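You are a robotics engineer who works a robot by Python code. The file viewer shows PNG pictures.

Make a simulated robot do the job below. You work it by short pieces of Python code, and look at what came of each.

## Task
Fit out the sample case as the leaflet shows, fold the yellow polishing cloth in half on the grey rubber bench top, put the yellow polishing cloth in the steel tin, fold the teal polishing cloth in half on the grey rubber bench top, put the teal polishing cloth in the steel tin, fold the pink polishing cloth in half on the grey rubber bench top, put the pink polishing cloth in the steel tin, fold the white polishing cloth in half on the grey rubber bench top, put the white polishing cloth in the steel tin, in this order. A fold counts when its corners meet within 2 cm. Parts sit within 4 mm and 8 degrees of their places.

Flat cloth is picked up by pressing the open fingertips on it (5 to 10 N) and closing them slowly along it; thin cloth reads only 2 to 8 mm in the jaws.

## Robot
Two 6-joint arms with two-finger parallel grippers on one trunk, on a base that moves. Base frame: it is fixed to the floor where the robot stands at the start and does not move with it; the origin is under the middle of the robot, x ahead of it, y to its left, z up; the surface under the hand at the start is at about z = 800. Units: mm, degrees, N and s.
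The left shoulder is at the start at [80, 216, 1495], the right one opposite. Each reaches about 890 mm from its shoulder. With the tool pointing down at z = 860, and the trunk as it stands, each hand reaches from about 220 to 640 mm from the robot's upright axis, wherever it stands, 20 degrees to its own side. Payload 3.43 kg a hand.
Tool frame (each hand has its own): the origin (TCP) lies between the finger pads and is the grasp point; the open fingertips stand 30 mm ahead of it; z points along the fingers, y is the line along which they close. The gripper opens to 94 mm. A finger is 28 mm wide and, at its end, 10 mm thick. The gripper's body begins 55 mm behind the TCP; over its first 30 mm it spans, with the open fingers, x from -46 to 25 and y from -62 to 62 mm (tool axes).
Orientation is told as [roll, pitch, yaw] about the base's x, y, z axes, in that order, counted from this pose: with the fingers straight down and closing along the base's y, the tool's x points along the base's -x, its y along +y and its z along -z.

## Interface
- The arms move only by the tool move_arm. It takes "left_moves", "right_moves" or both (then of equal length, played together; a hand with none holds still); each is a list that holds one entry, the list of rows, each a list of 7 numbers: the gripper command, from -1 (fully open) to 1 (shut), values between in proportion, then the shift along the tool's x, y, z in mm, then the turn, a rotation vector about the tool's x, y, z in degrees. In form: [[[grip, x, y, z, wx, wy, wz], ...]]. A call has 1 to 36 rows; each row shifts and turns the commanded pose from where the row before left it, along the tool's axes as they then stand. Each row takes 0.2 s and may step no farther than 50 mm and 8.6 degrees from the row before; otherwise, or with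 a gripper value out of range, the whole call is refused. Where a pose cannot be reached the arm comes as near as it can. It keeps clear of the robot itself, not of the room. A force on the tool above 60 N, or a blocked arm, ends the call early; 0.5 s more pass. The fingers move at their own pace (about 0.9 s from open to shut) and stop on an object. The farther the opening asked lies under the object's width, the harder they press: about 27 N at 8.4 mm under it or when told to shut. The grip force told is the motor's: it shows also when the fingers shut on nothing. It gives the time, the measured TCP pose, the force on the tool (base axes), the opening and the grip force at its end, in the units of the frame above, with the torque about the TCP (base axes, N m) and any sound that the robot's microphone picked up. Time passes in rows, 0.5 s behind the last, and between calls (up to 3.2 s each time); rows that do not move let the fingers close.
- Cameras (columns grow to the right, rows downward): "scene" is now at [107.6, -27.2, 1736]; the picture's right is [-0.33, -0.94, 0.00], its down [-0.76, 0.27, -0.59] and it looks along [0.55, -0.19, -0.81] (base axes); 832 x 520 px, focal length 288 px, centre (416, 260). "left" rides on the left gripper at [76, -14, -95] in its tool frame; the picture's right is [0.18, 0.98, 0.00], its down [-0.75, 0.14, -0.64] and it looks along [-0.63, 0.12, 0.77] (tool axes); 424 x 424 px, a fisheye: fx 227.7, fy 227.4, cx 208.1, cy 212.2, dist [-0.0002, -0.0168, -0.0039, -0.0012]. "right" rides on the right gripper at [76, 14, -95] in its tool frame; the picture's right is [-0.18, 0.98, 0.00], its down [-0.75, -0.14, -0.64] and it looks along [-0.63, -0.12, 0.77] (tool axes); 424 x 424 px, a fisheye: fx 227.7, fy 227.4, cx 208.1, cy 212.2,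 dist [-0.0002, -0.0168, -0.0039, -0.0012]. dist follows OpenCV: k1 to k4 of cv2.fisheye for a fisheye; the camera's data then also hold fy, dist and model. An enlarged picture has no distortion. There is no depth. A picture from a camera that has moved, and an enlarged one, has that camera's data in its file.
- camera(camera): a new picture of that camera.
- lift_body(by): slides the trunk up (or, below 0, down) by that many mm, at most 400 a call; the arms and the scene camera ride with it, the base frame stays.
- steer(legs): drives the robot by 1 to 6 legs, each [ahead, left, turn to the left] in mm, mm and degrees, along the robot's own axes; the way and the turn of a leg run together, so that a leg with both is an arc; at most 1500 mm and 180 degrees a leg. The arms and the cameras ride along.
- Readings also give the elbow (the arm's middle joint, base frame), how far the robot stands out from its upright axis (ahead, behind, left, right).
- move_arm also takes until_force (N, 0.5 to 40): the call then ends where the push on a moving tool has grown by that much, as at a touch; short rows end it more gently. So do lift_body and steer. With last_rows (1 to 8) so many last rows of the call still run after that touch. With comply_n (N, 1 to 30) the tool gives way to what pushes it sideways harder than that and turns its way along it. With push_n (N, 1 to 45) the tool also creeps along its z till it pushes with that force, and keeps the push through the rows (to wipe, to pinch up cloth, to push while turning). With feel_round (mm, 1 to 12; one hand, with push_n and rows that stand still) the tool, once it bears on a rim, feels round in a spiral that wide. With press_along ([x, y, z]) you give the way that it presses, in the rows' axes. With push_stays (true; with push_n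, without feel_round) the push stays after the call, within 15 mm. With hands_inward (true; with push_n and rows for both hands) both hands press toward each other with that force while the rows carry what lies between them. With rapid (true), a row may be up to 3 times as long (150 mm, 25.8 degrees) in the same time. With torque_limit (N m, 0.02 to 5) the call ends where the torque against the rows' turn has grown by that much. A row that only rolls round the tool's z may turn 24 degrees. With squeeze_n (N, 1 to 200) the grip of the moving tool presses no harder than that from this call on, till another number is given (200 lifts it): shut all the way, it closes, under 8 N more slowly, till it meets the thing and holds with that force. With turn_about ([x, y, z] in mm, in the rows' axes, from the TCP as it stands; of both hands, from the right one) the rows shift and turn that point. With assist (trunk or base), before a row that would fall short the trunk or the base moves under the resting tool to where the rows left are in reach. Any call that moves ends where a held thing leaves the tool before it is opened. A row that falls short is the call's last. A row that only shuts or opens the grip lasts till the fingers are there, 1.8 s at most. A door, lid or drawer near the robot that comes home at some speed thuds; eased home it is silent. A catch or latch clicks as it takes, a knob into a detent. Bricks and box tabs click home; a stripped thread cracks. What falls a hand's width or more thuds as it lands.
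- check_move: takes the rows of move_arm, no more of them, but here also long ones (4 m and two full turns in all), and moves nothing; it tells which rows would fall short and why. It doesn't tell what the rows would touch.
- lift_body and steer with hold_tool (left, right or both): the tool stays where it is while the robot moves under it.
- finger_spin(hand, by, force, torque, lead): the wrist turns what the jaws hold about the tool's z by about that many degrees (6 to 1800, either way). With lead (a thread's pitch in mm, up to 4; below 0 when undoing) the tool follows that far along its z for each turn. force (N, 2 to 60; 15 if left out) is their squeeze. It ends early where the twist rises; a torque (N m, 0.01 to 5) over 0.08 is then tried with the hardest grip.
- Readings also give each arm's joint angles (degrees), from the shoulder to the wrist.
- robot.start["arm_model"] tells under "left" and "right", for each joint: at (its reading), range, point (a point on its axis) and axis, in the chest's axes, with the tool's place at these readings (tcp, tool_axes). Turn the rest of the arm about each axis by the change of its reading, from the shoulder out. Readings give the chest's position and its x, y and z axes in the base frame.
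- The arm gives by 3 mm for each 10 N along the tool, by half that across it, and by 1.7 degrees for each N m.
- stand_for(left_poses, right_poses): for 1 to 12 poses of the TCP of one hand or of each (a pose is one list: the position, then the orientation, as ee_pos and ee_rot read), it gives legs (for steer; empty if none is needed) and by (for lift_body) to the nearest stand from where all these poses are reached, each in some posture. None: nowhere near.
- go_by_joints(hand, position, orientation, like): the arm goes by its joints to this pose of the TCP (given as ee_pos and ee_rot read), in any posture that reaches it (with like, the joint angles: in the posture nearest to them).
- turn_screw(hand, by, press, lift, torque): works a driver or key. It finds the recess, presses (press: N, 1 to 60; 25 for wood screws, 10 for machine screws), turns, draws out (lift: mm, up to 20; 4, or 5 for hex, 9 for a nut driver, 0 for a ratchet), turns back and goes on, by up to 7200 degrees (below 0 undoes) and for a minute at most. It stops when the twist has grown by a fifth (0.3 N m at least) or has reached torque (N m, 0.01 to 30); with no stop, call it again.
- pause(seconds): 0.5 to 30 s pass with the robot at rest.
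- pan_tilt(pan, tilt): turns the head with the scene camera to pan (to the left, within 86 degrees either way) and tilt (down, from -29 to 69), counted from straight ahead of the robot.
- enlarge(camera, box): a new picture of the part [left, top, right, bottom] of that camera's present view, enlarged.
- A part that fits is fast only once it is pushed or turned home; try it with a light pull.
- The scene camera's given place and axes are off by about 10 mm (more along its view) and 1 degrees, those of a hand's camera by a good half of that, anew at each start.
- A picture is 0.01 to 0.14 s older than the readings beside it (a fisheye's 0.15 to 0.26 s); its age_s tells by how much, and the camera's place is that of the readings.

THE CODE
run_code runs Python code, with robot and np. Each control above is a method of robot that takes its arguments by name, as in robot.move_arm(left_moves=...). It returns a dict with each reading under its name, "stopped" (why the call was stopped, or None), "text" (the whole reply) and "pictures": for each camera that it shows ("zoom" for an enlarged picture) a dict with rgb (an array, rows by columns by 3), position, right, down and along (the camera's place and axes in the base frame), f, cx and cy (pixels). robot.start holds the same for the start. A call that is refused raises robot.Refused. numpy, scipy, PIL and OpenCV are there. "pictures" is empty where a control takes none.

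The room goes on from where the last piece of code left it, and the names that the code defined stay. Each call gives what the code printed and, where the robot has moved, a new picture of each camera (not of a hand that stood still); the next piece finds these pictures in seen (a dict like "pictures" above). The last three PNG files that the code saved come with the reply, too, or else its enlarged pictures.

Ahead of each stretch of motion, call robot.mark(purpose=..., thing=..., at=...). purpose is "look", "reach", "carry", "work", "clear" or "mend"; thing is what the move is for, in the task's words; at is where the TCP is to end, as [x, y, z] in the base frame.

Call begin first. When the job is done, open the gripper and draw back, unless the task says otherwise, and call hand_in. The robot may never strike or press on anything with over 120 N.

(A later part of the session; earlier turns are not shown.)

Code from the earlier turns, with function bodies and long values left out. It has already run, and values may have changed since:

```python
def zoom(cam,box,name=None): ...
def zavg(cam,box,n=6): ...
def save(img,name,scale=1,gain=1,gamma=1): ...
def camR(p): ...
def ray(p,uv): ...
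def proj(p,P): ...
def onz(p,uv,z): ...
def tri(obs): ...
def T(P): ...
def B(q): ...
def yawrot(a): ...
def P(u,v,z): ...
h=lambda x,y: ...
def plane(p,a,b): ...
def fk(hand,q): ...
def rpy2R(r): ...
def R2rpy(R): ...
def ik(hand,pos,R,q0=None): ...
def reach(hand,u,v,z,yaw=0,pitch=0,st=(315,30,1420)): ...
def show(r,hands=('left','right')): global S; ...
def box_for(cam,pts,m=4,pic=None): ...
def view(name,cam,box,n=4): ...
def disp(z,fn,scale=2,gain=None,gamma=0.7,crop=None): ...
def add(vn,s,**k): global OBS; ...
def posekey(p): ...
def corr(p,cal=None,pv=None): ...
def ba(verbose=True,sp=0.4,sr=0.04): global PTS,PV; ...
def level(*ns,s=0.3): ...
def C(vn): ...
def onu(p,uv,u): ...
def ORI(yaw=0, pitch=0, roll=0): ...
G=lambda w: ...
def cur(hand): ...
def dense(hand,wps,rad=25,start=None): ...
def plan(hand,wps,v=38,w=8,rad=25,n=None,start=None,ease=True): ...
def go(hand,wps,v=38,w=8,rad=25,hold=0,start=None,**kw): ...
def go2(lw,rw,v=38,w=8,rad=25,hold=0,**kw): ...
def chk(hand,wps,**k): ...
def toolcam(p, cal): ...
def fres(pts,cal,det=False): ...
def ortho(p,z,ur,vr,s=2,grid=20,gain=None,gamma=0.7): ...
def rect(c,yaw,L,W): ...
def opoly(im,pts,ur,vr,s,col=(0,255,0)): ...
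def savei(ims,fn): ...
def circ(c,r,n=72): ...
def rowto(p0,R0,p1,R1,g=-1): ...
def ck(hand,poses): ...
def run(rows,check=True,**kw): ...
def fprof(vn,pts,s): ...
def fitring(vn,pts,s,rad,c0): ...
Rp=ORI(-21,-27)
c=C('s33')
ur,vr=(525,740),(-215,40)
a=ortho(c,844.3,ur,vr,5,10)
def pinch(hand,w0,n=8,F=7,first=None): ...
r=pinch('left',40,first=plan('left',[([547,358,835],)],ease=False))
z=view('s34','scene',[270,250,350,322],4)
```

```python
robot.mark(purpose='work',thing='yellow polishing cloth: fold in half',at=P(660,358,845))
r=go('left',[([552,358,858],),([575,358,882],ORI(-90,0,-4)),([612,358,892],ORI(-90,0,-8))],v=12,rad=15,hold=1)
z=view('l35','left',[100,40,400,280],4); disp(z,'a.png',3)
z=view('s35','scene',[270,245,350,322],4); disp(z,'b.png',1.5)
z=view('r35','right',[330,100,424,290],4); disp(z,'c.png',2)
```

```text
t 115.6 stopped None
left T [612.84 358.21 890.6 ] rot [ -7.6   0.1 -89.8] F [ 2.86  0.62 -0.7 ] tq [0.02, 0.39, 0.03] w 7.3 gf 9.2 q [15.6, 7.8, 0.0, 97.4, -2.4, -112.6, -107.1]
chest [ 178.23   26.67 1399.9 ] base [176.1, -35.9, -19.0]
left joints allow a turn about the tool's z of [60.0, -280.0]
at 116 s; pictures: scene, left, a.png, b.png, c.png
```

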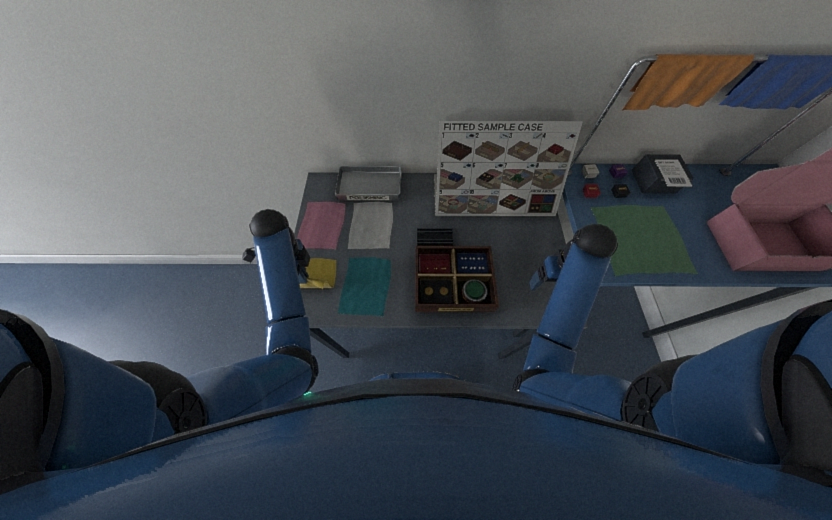

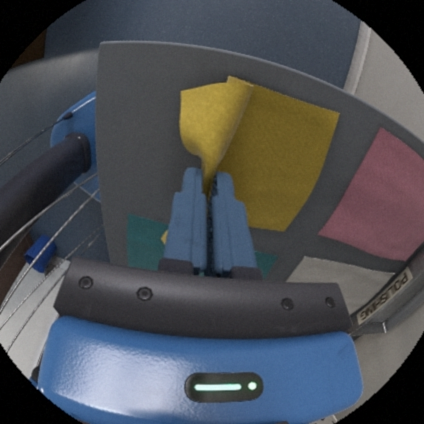

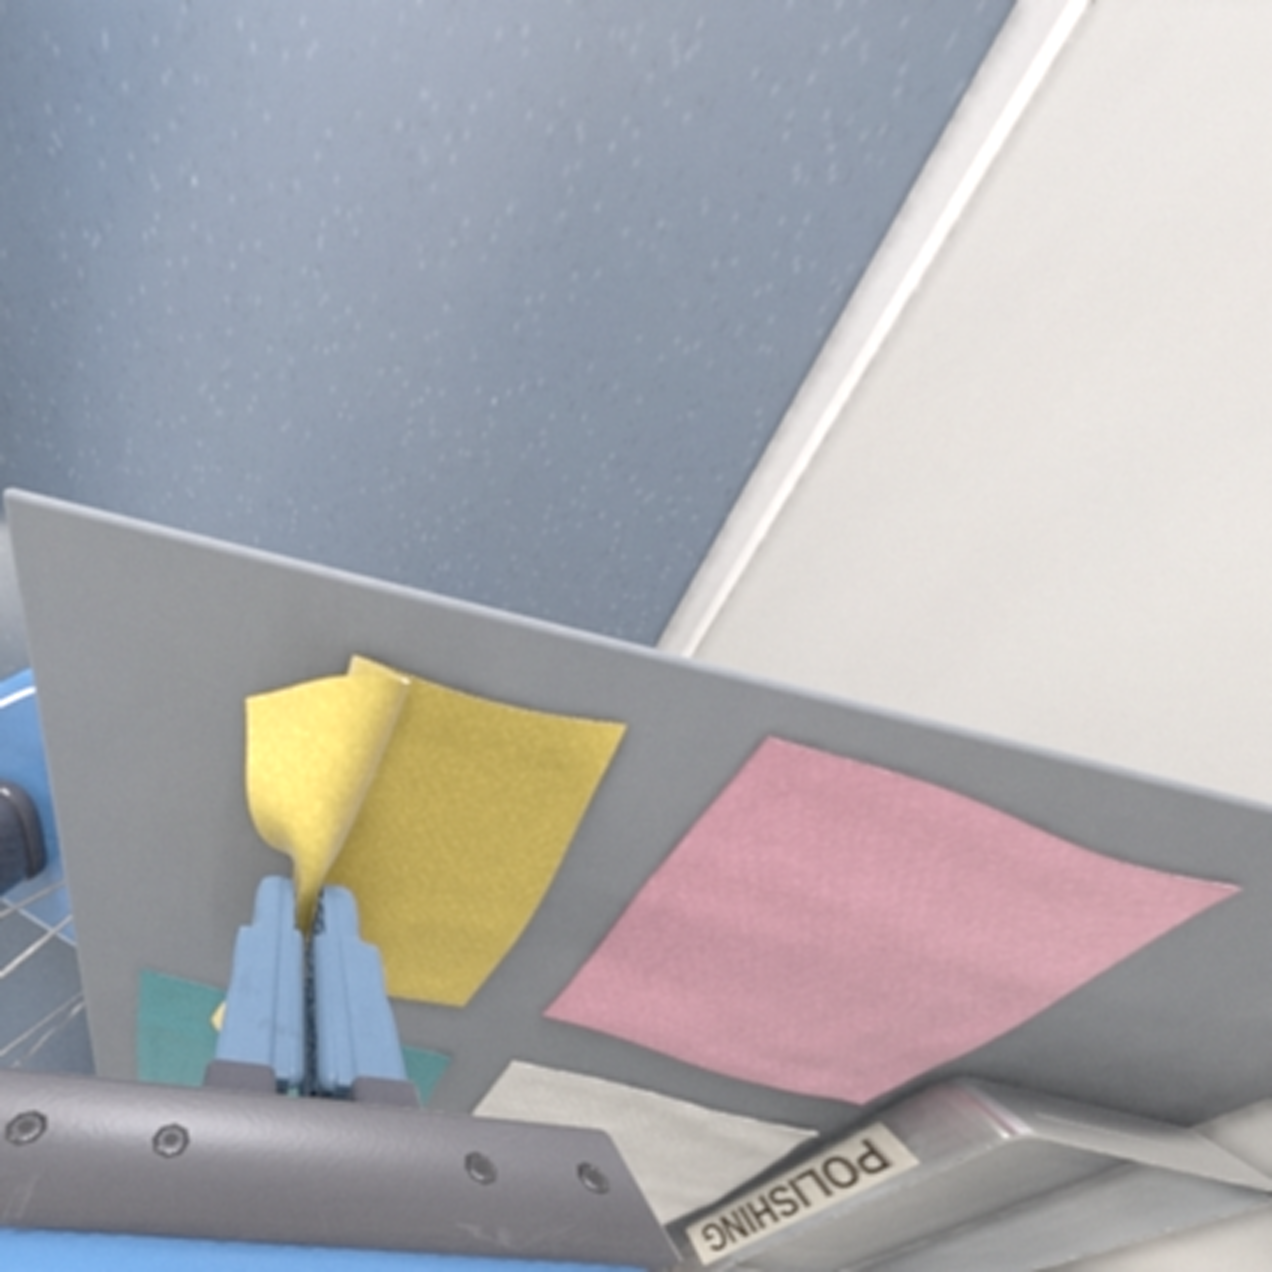

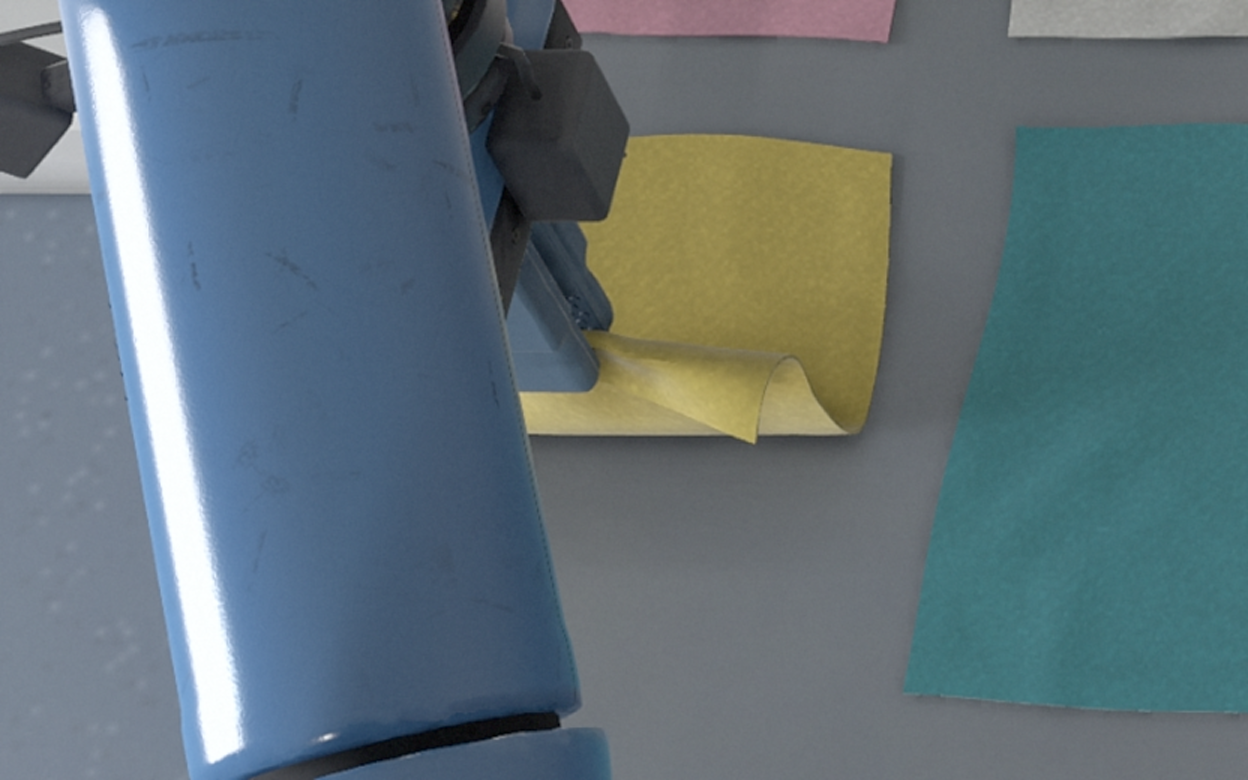

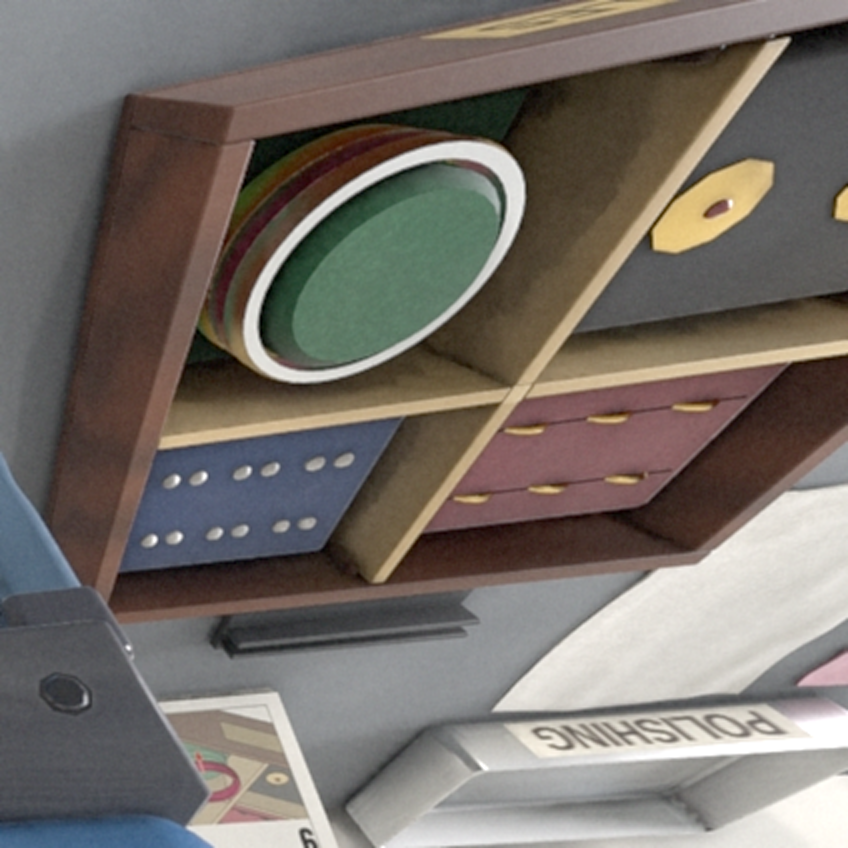

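```python
r=go('left',[([648,358,874],ORI(-90,0,-14)),([668,358,845],ORI(-90,0,-21))],v=10,rad=15,hold=1)
z=view('l36','left',[130,50,330,260],4); disp(z,'a.png',2)
z=view('s36','scene',[270,240,350,310],4); disp(z,'b.png',1.5)
savei([ortho(C('s36'),803,(580,740),(270,450),4,10),ortho(C('l36'),803,(580,740),(270,450),4,10)],'c.png')
```

```text
t 117.9 stopped None
left T [667.38 357.2  845.2 ] rot [-20.9  -0.2 -90.2] F [ 1.51  1.4  -0.6 ] tq [-0.09, 0.4, -0.09] w 7.2 gf 9.5 q [12.3, 24.3, 0.0, 63.7, -4.8, -108.3, -104.2]
chest [ 178.17   26.54 1399.9 ] base [176.1, -35.9, -19.0]
left joints allow a turn about the tool's z of [60.0, -270.0]
at 118 s; pictures: scene, left, a.png, b.png, c.png
```

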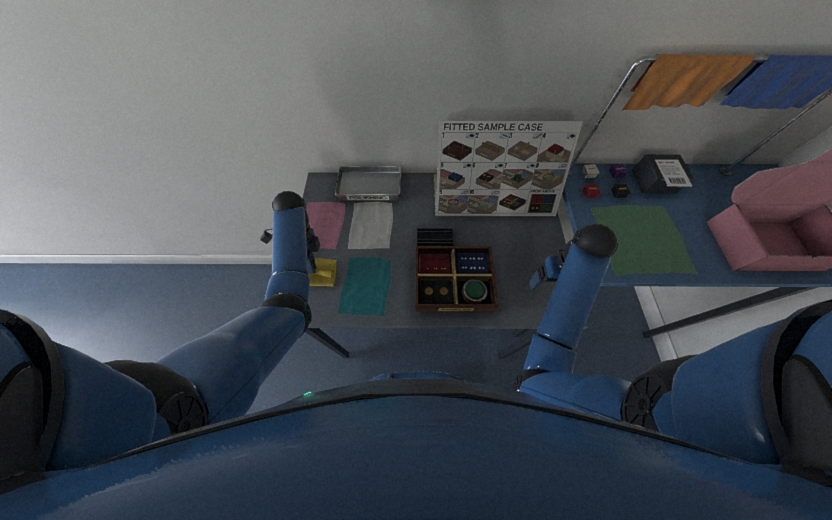

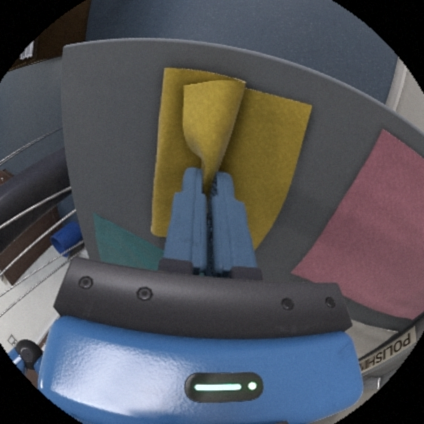

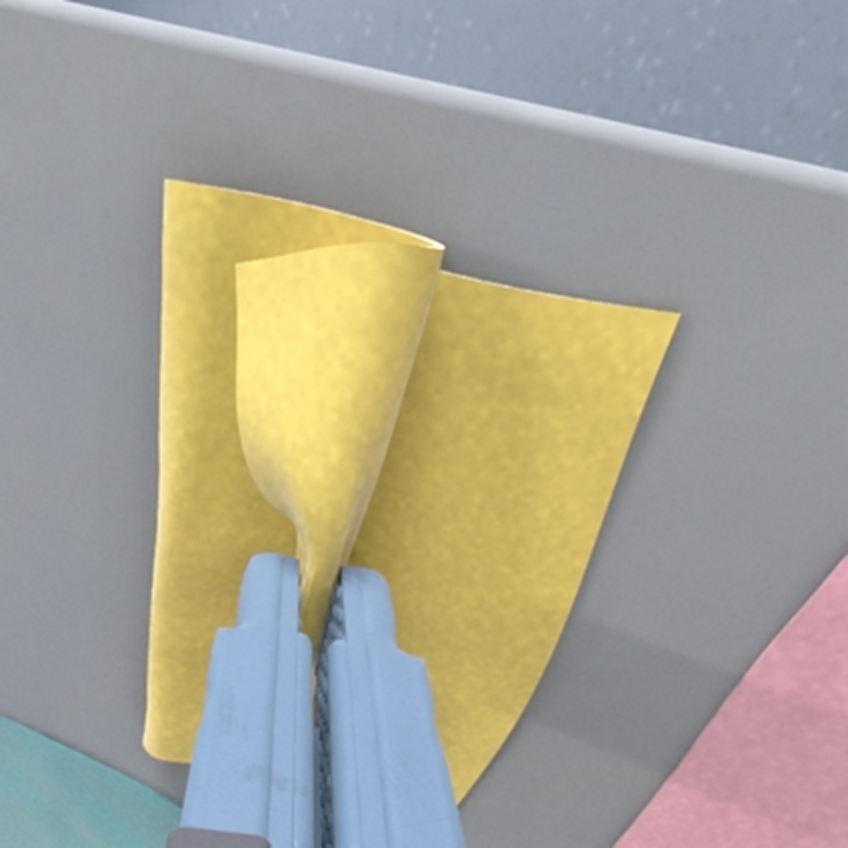

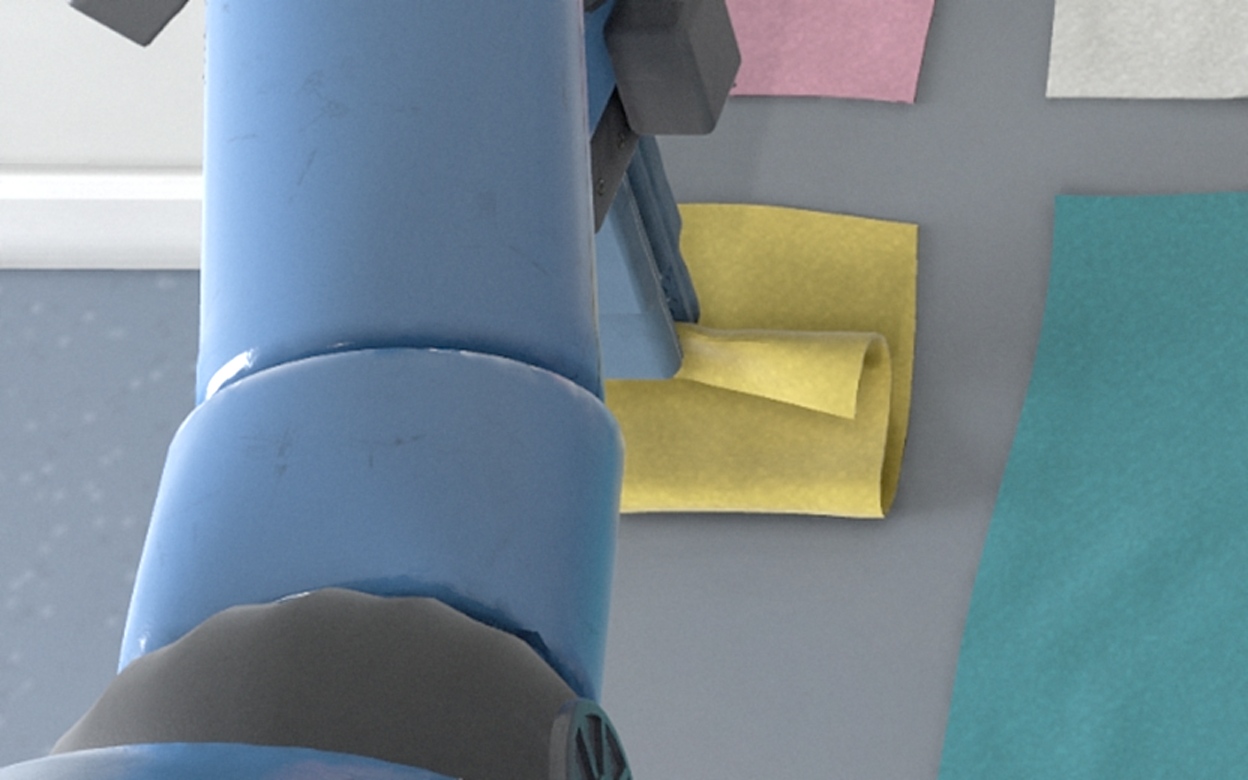

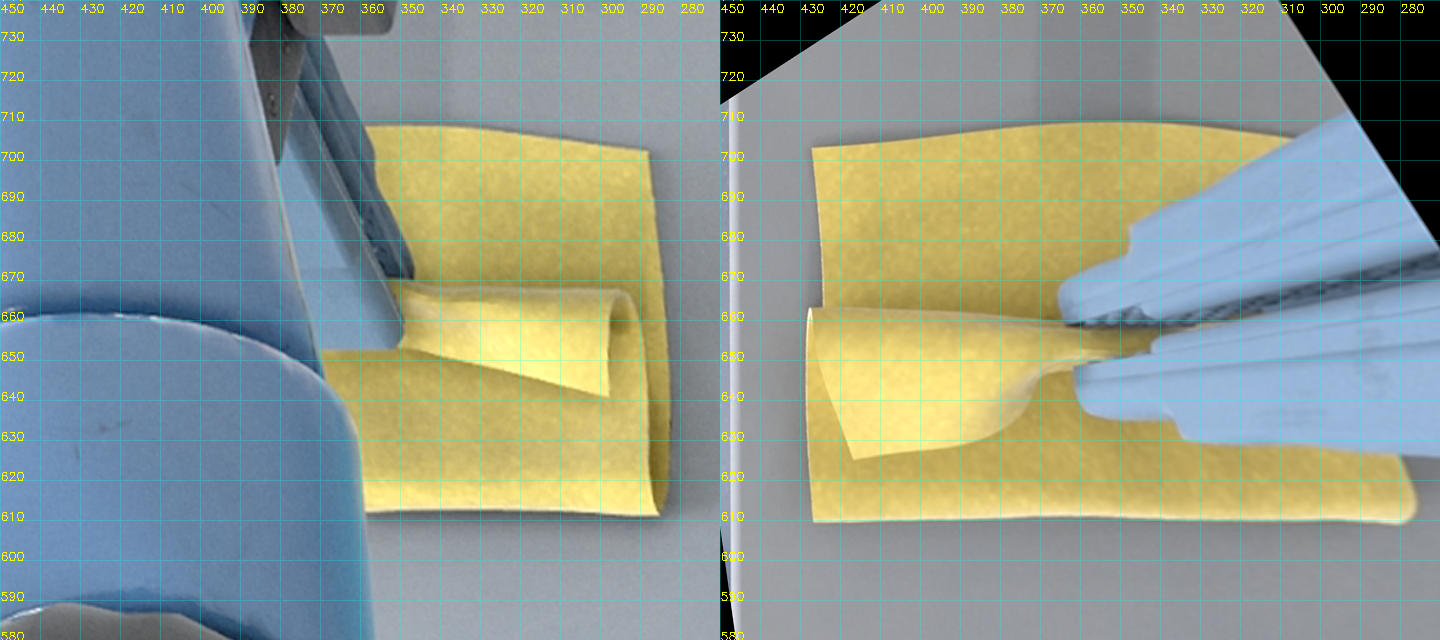

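```python
r=go('left',[([670,357.5,848],ORI(-90,0,-14),G(40))],v=10,hold=3)
z=view('l37','left',[130,50,330,260],4); disp(z,'a.png',2)
z=view('s37','scene',[270,240,350,310],4); disp(z,'b.png',1.5)
```

```text
t 119.2 stopped None
left T [669.91 358.44 848.  ] rot [-14.   -0.1 -90.2] F [ 2.47 -0.06  0.5 ] tq [-0.05, 0.3, 0.1] w 40.2 gf 0.1 q [12.9, 20.3, 0.0, 71.7, -3.4, -105.6, -104.6]
chest [ 178.13   26.63 1399.9 ] base [176.2, -35.9, -19.0]
left_mean force [2.29, -0.79, 0.28]
right_mean force [-0.55, -1.75, -0.73]
left joints allow a turn about the tool's z of [60.0, -270.0]
at 120 s; pictures: scene, left, a.png, b.png
```

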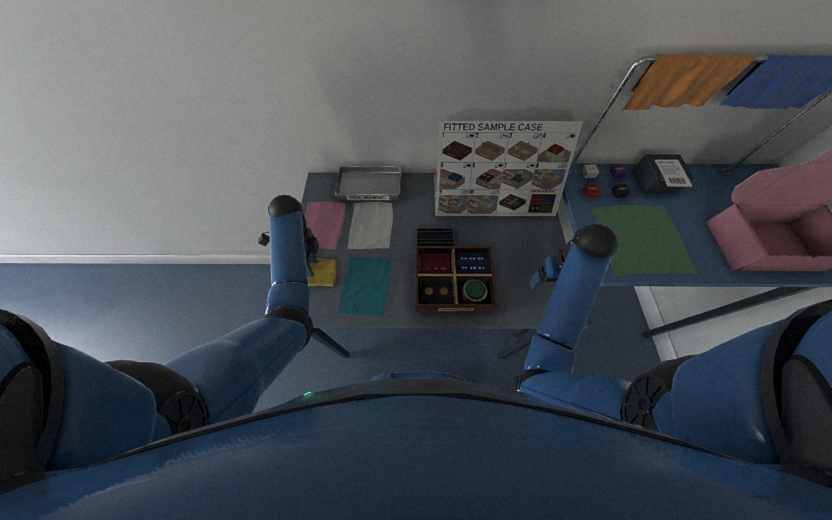

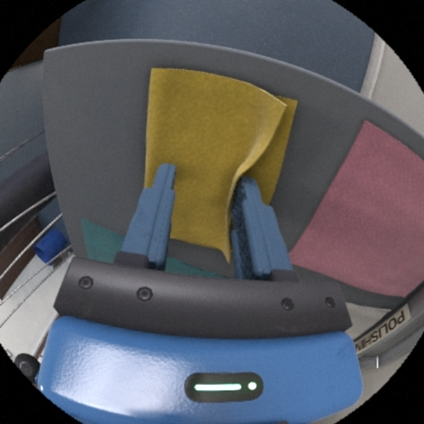

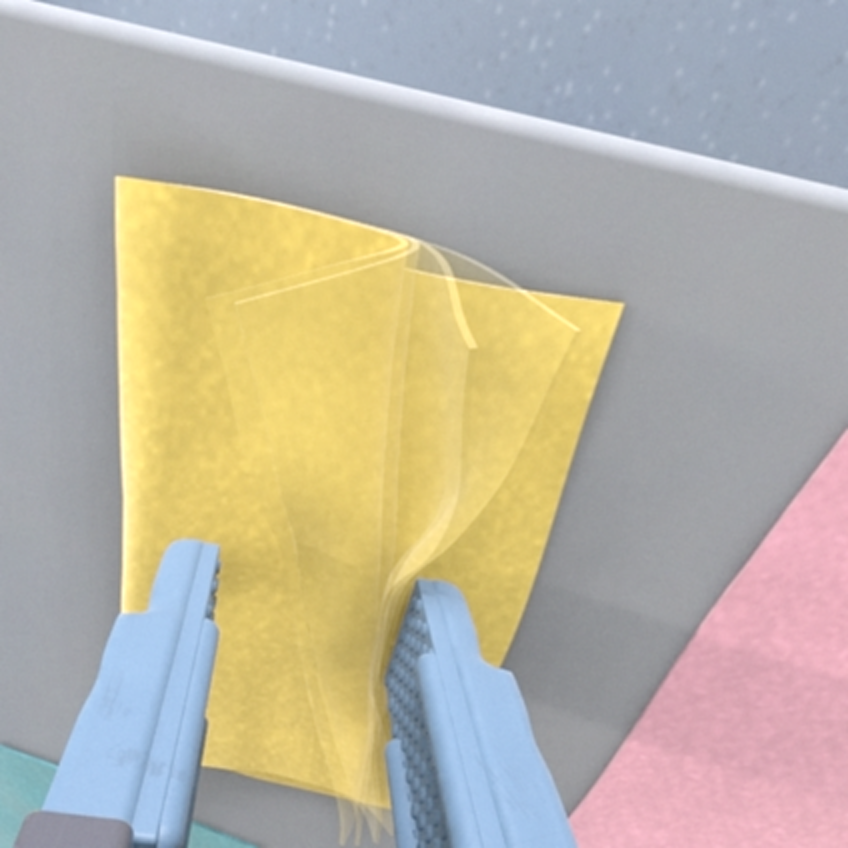

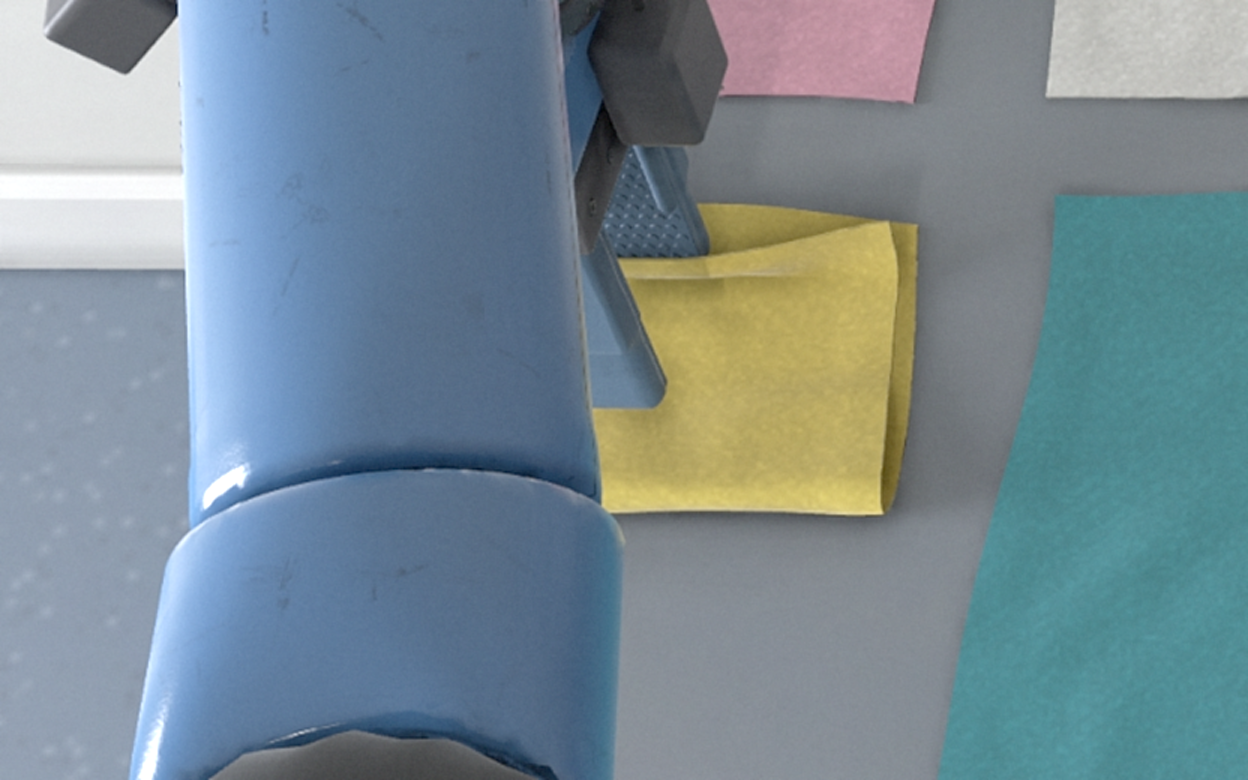

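```python
robot.mark(purpose='clear',thing='yellow polishing cloth',at=P(640,358,905))
r=go('left',[([682,358,880],ORI(-90,0,-7)),([645,358,905],ORI(-90,0,0))],v=16,rad=15,hold=3)
z=view('l38','left',[130,50,330,260],2); disp(z,'a.png',2)
z=view('s38','scene',[270,240,350,310],2); disp(z,'b.png',1.5)
savei([ortho(C('s38'),804,(580,740),(270,450),4,10),ortho(C('l38'),804,(580,740),(270,450),4,10)],'c.png')
```

```text
t 121.7 stopped None
left T [645.27 357.13 904.9 ] rot [ -0.1   0.2 -89.8] F [ 4.03 -0.55 -1.1 ] tq [0.16, 0.31, 0.03] w 40.2 gf 0.0 q [15.1, 9.0, 0.0, 98.9, -0.2, -107.9, -105.9]
chest [ 178.23   26.67 1399.9 ] base [176.2, -35.9, -19.0]
left_mean force [3.35, -1.86, -0.87]
right_mean force [-0.53, -1.75, -0.74]
left joints allow a turn about the tool's z of [60.0, -270.0]
at 122 s; pictures: scene, left, a.png, b.png, c.png
```

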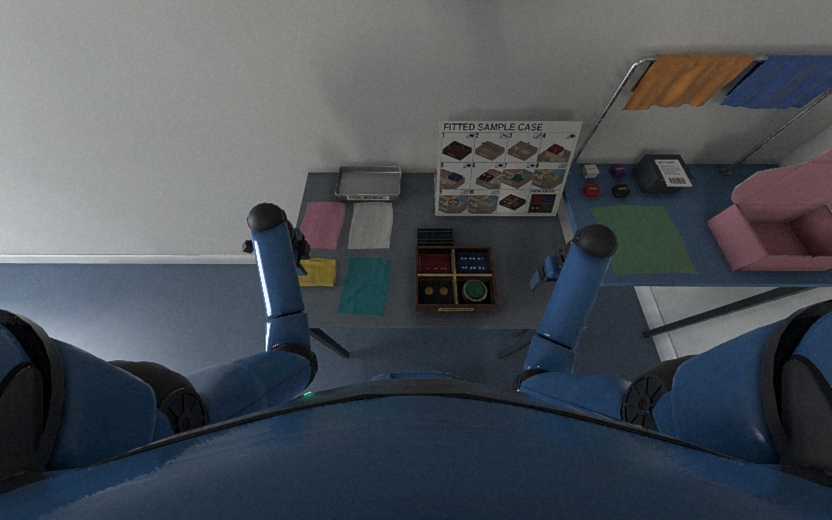

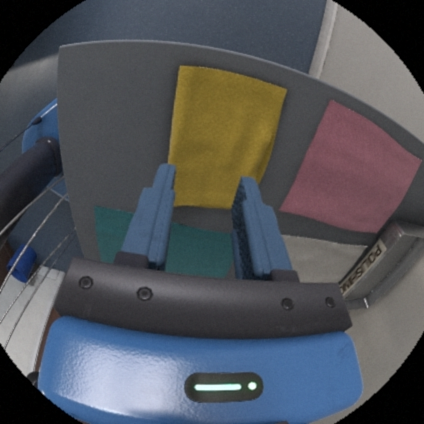

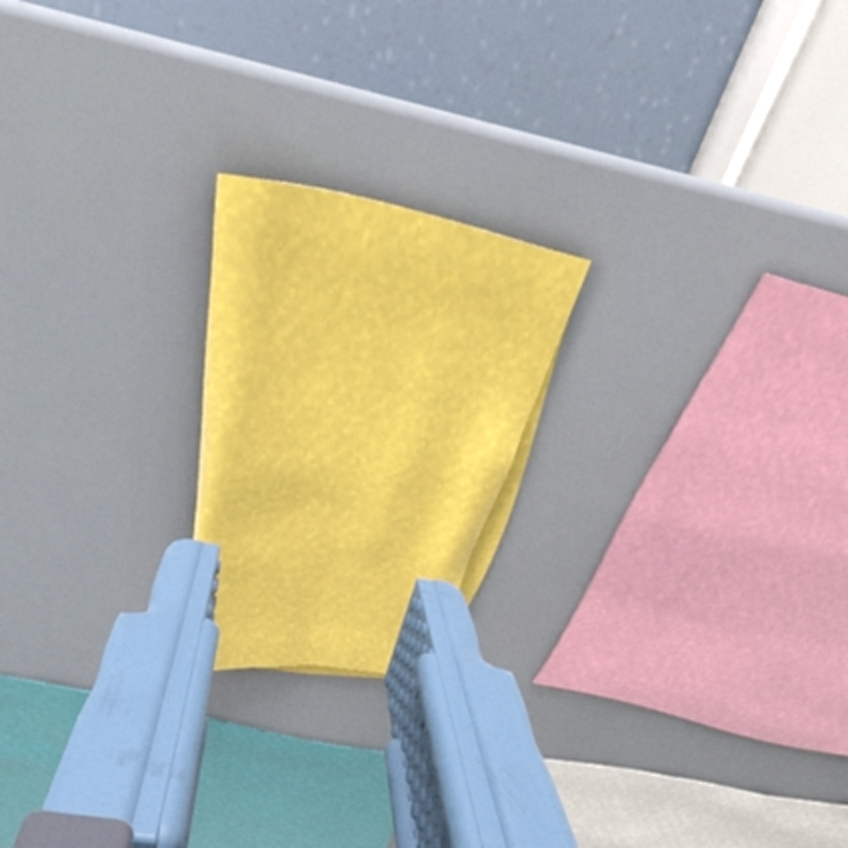

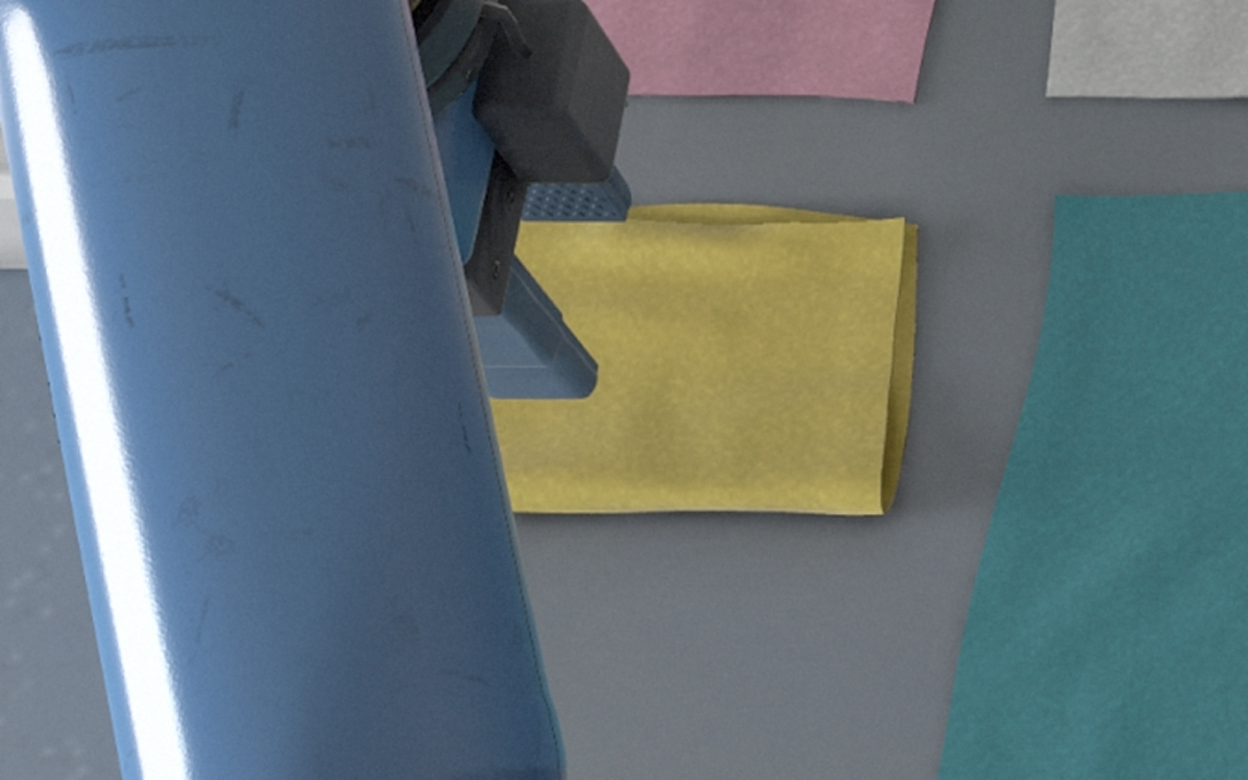

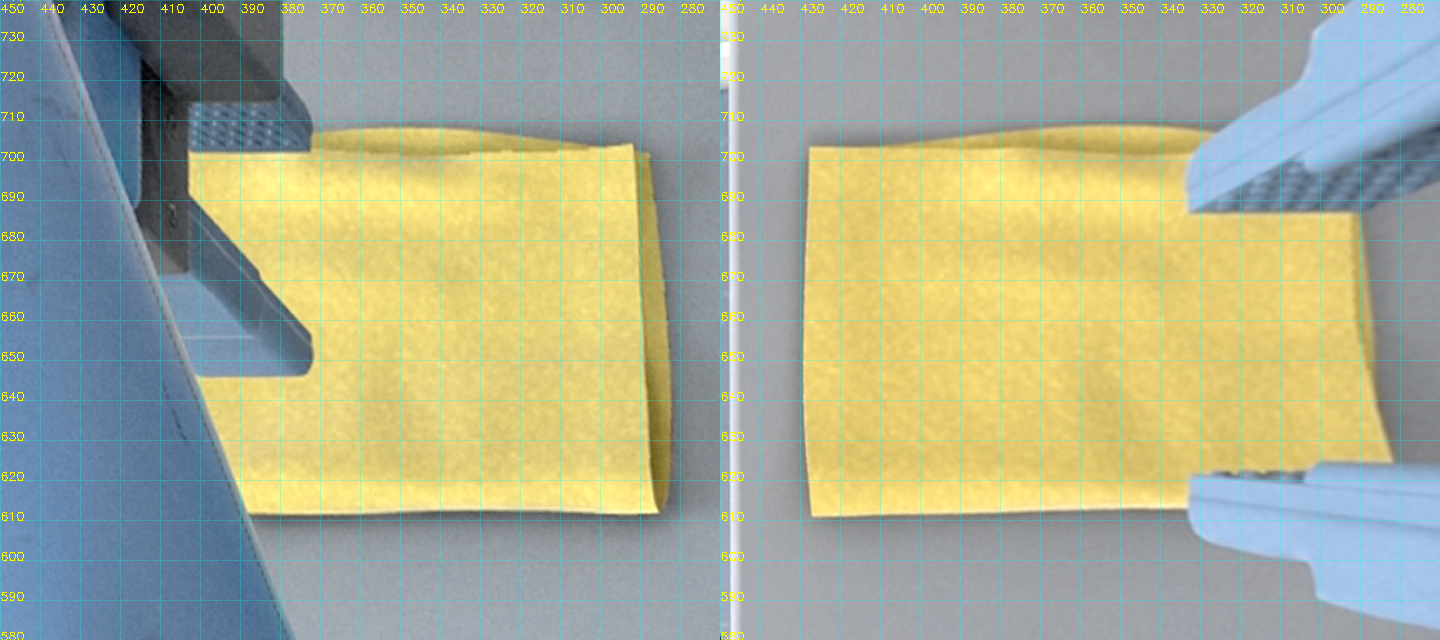

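```python
robot.mark(purpose='reach',thing='folded yellow polishing cloth, at the crease',at=P(629,358,833))
r=go('left',[([629,358,862],ORI(0),G(44)),([629,358,840],)],v=25,rad=10)
r=pinch('left',44)
z=view('l39','left',[100,50,330,260],2); disp(z,'a.png',2)
z=view('s39','scene',[270,240,350,310],2); disp(z,'b.png',1.5)
```

```text
t 124.9 stopped None
left T [629.15 358.72 839.2 ] rot [0.  0.1 0. ] F [ 1.28 -1.77  0.3 ] tq [0.22, -0.03, 0.03] w 43.2 gf 0.1 q [16.1, 5.7, 0.0, 91.2, 0.0, -97.0, -17.1]
chest [ 178.13   26.63 1399.9 ] base [176.1, -35.9, -19.0]
left joints allow a turn about the tool's z of [150.0, -190.0]
t 133.9 stopped None
left T [629.08 358.05 832.3 ] rot [-0.3 -0.2  0.1] F [ 0.22 -1.2   6.7 ] tq [-0.15, 0.03, -0.07] w 7.9 gf 6.8 q [16.2, 5.7, 0.0, 89.9, 0.3, -95.5, -17.1]
chest [ 177.27   25.79 1399.9 ] base [176.1, -35.9, -19.0]
left_mean force [-0.1, -1.19, 6.0]
right_mean force [-0.56, -1.73, -0.75]
left joints allow a turn about the tool's z of [150.0, -190.0]
at 134 s; pictures: scene, left, a.png, b.png
```

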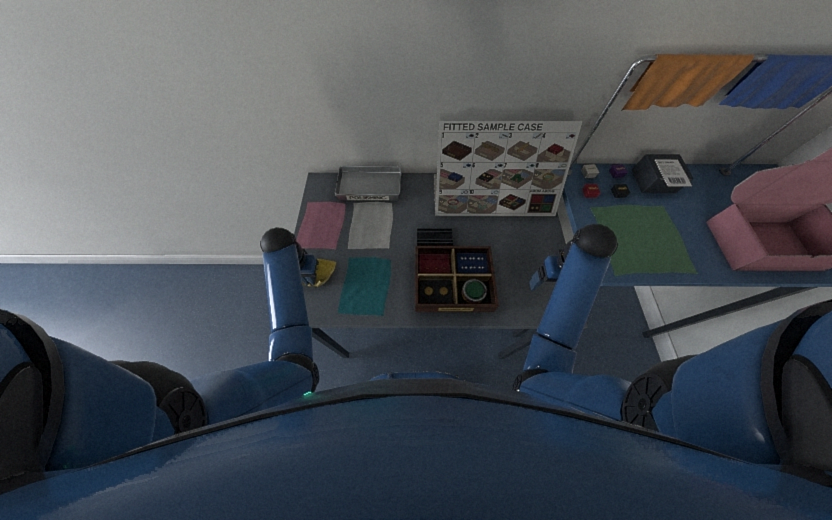

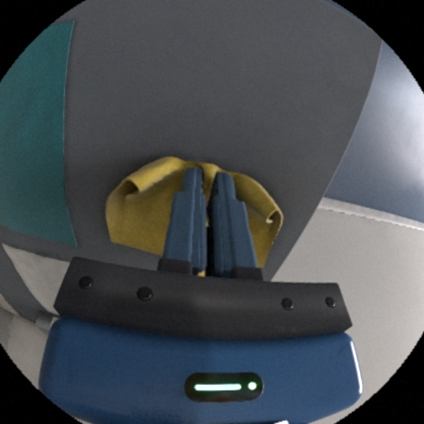

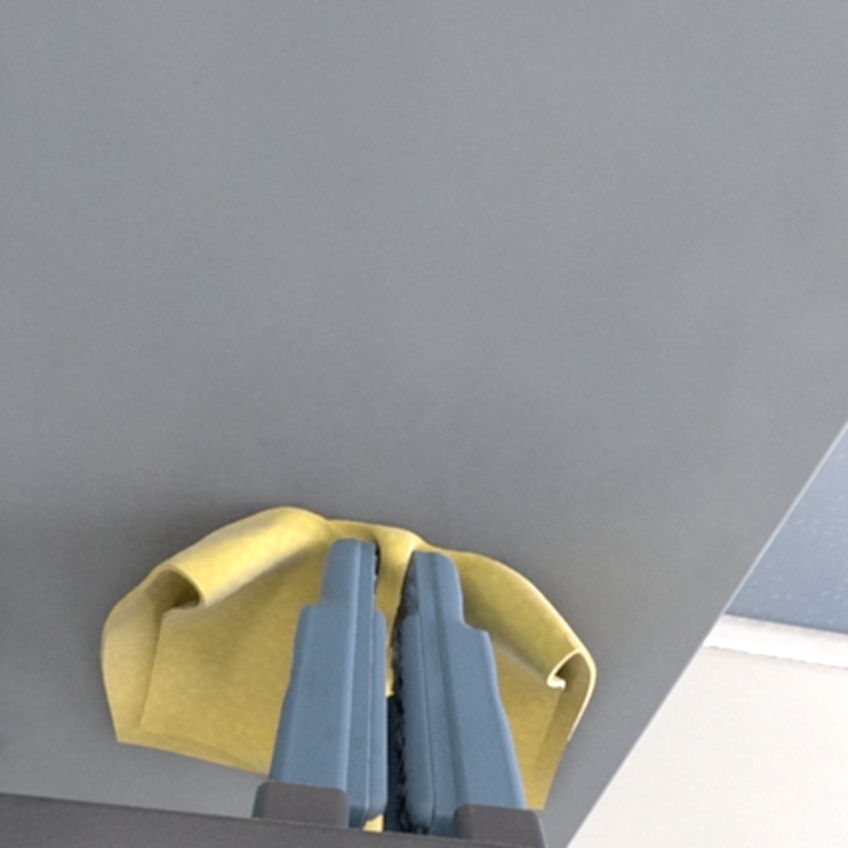

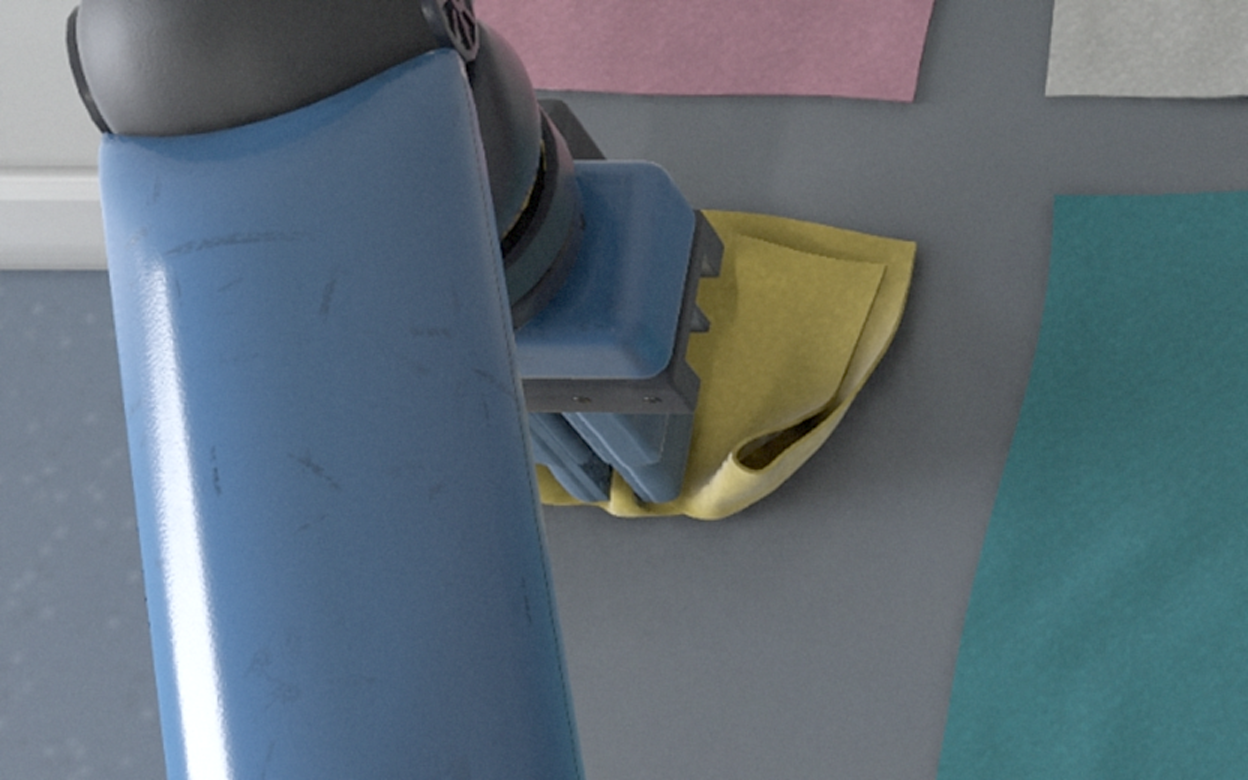

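```python
robot.mark(purpose='carry',thing='folded yellow polishing cloth',at=P(985,245,860))
r=go('left',[([640,358,880],ORI(0,-5)),([690,345,945],ORI(0,-18)),([760,310,985],ORI(0,-25))],v=18,rad=25,hold=2)
z=view('l40','left',[80,30,350,280],2); disp(z,'a.png',2)
z=view('s40','scene',[265,190,365,300],2); disp(z,'b.png',1.5)
```

```text
t 137.3 stopped None
left T [760.5  308.94 980.2 ] rot [  0.3 -24.9  -0.2] F [ 0.39 -0.5  -0.8 ] tq [-0.1, -0.05, -0.04] w 2.5 gf 26.5 q [7.8, 14.1, 0.0, 102.4, 3.5, -91.9, -8.0]
chest [ 178.07   26.5  1399.9 ] base [176.1, -35.9, -19.0]
left_mean force [0.33, -0.8, -0.32]
right_mean force [-0.42, -1.77, -0.5]
left joints allow a turn about the tool's z of [160.0, -180.0]
at 138 s; pictures: scene, left, a.png, b.png
```

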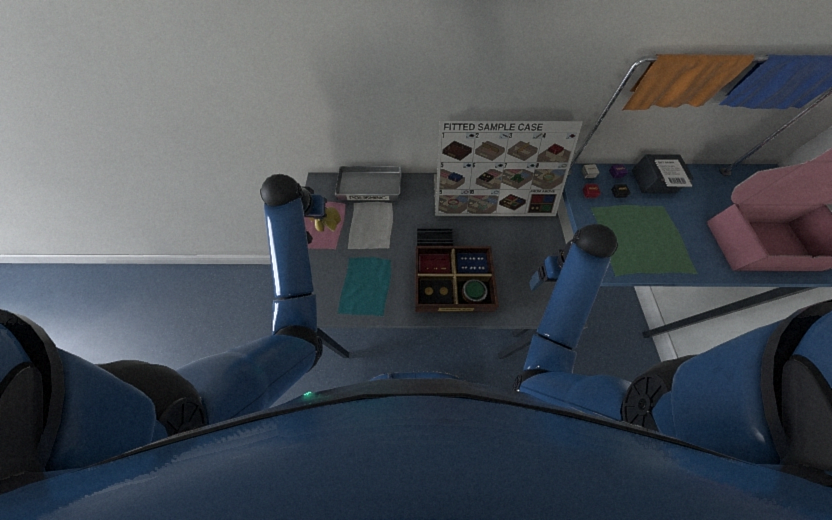

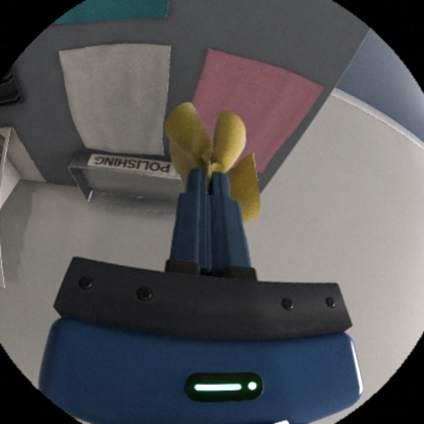

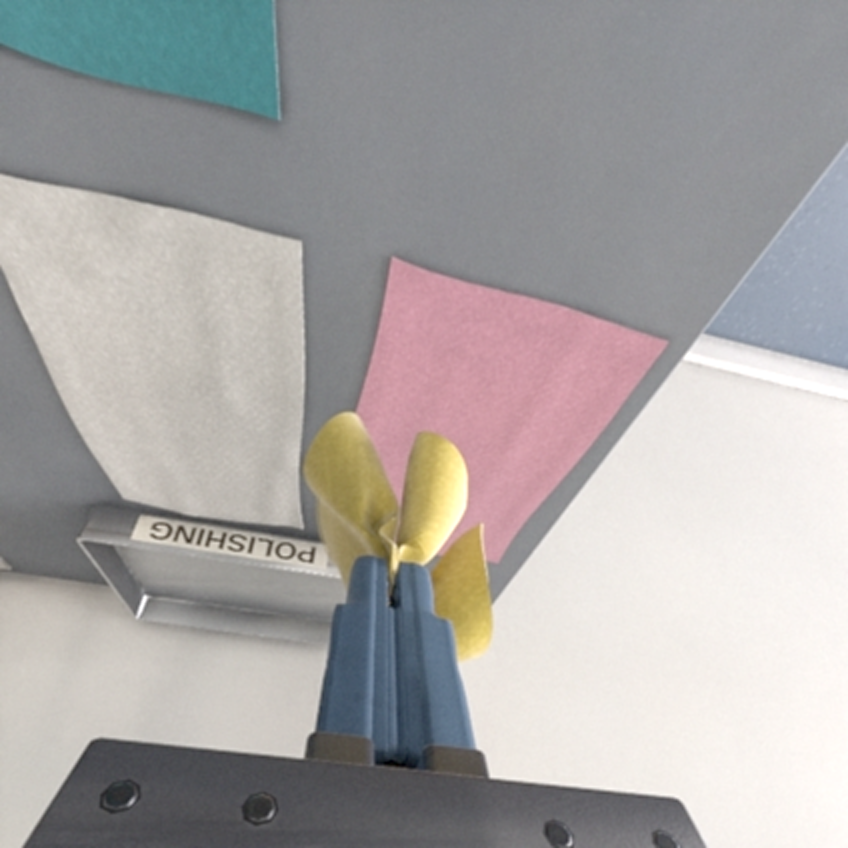

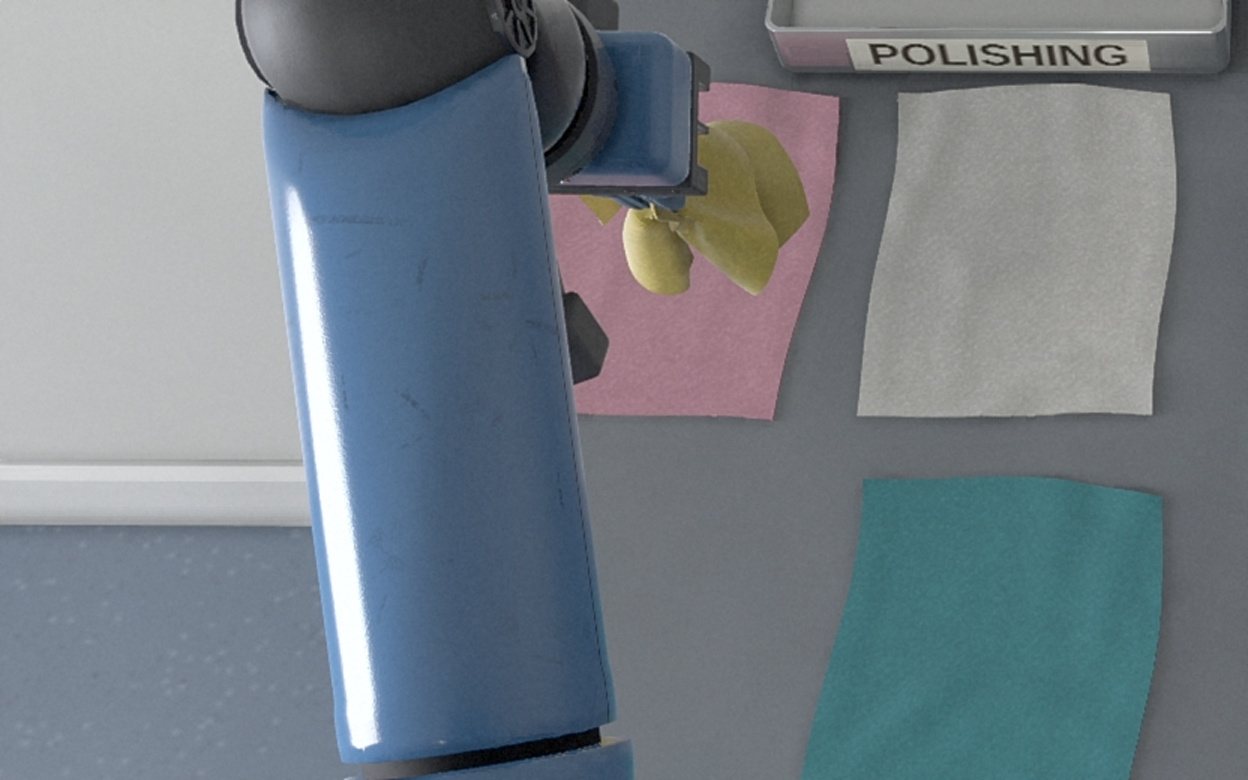

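```python
z=view('l40b','left',[150,85,280,235],4); disp(z,'a.png',3)
z=view('s40b','scene',[305,198,350,238],4); disp(z,'b.png',1.5)
z=view('r40','right',[340,215,424,345],4); disp(z,'c.png',3)
print(proj(robot.camera(camera='right')['pictures']['right'],B([780,310,900])))
```

```text
[479.74 229.3 ]
at 138 s; pictures: a.png, b.png, c.png
```

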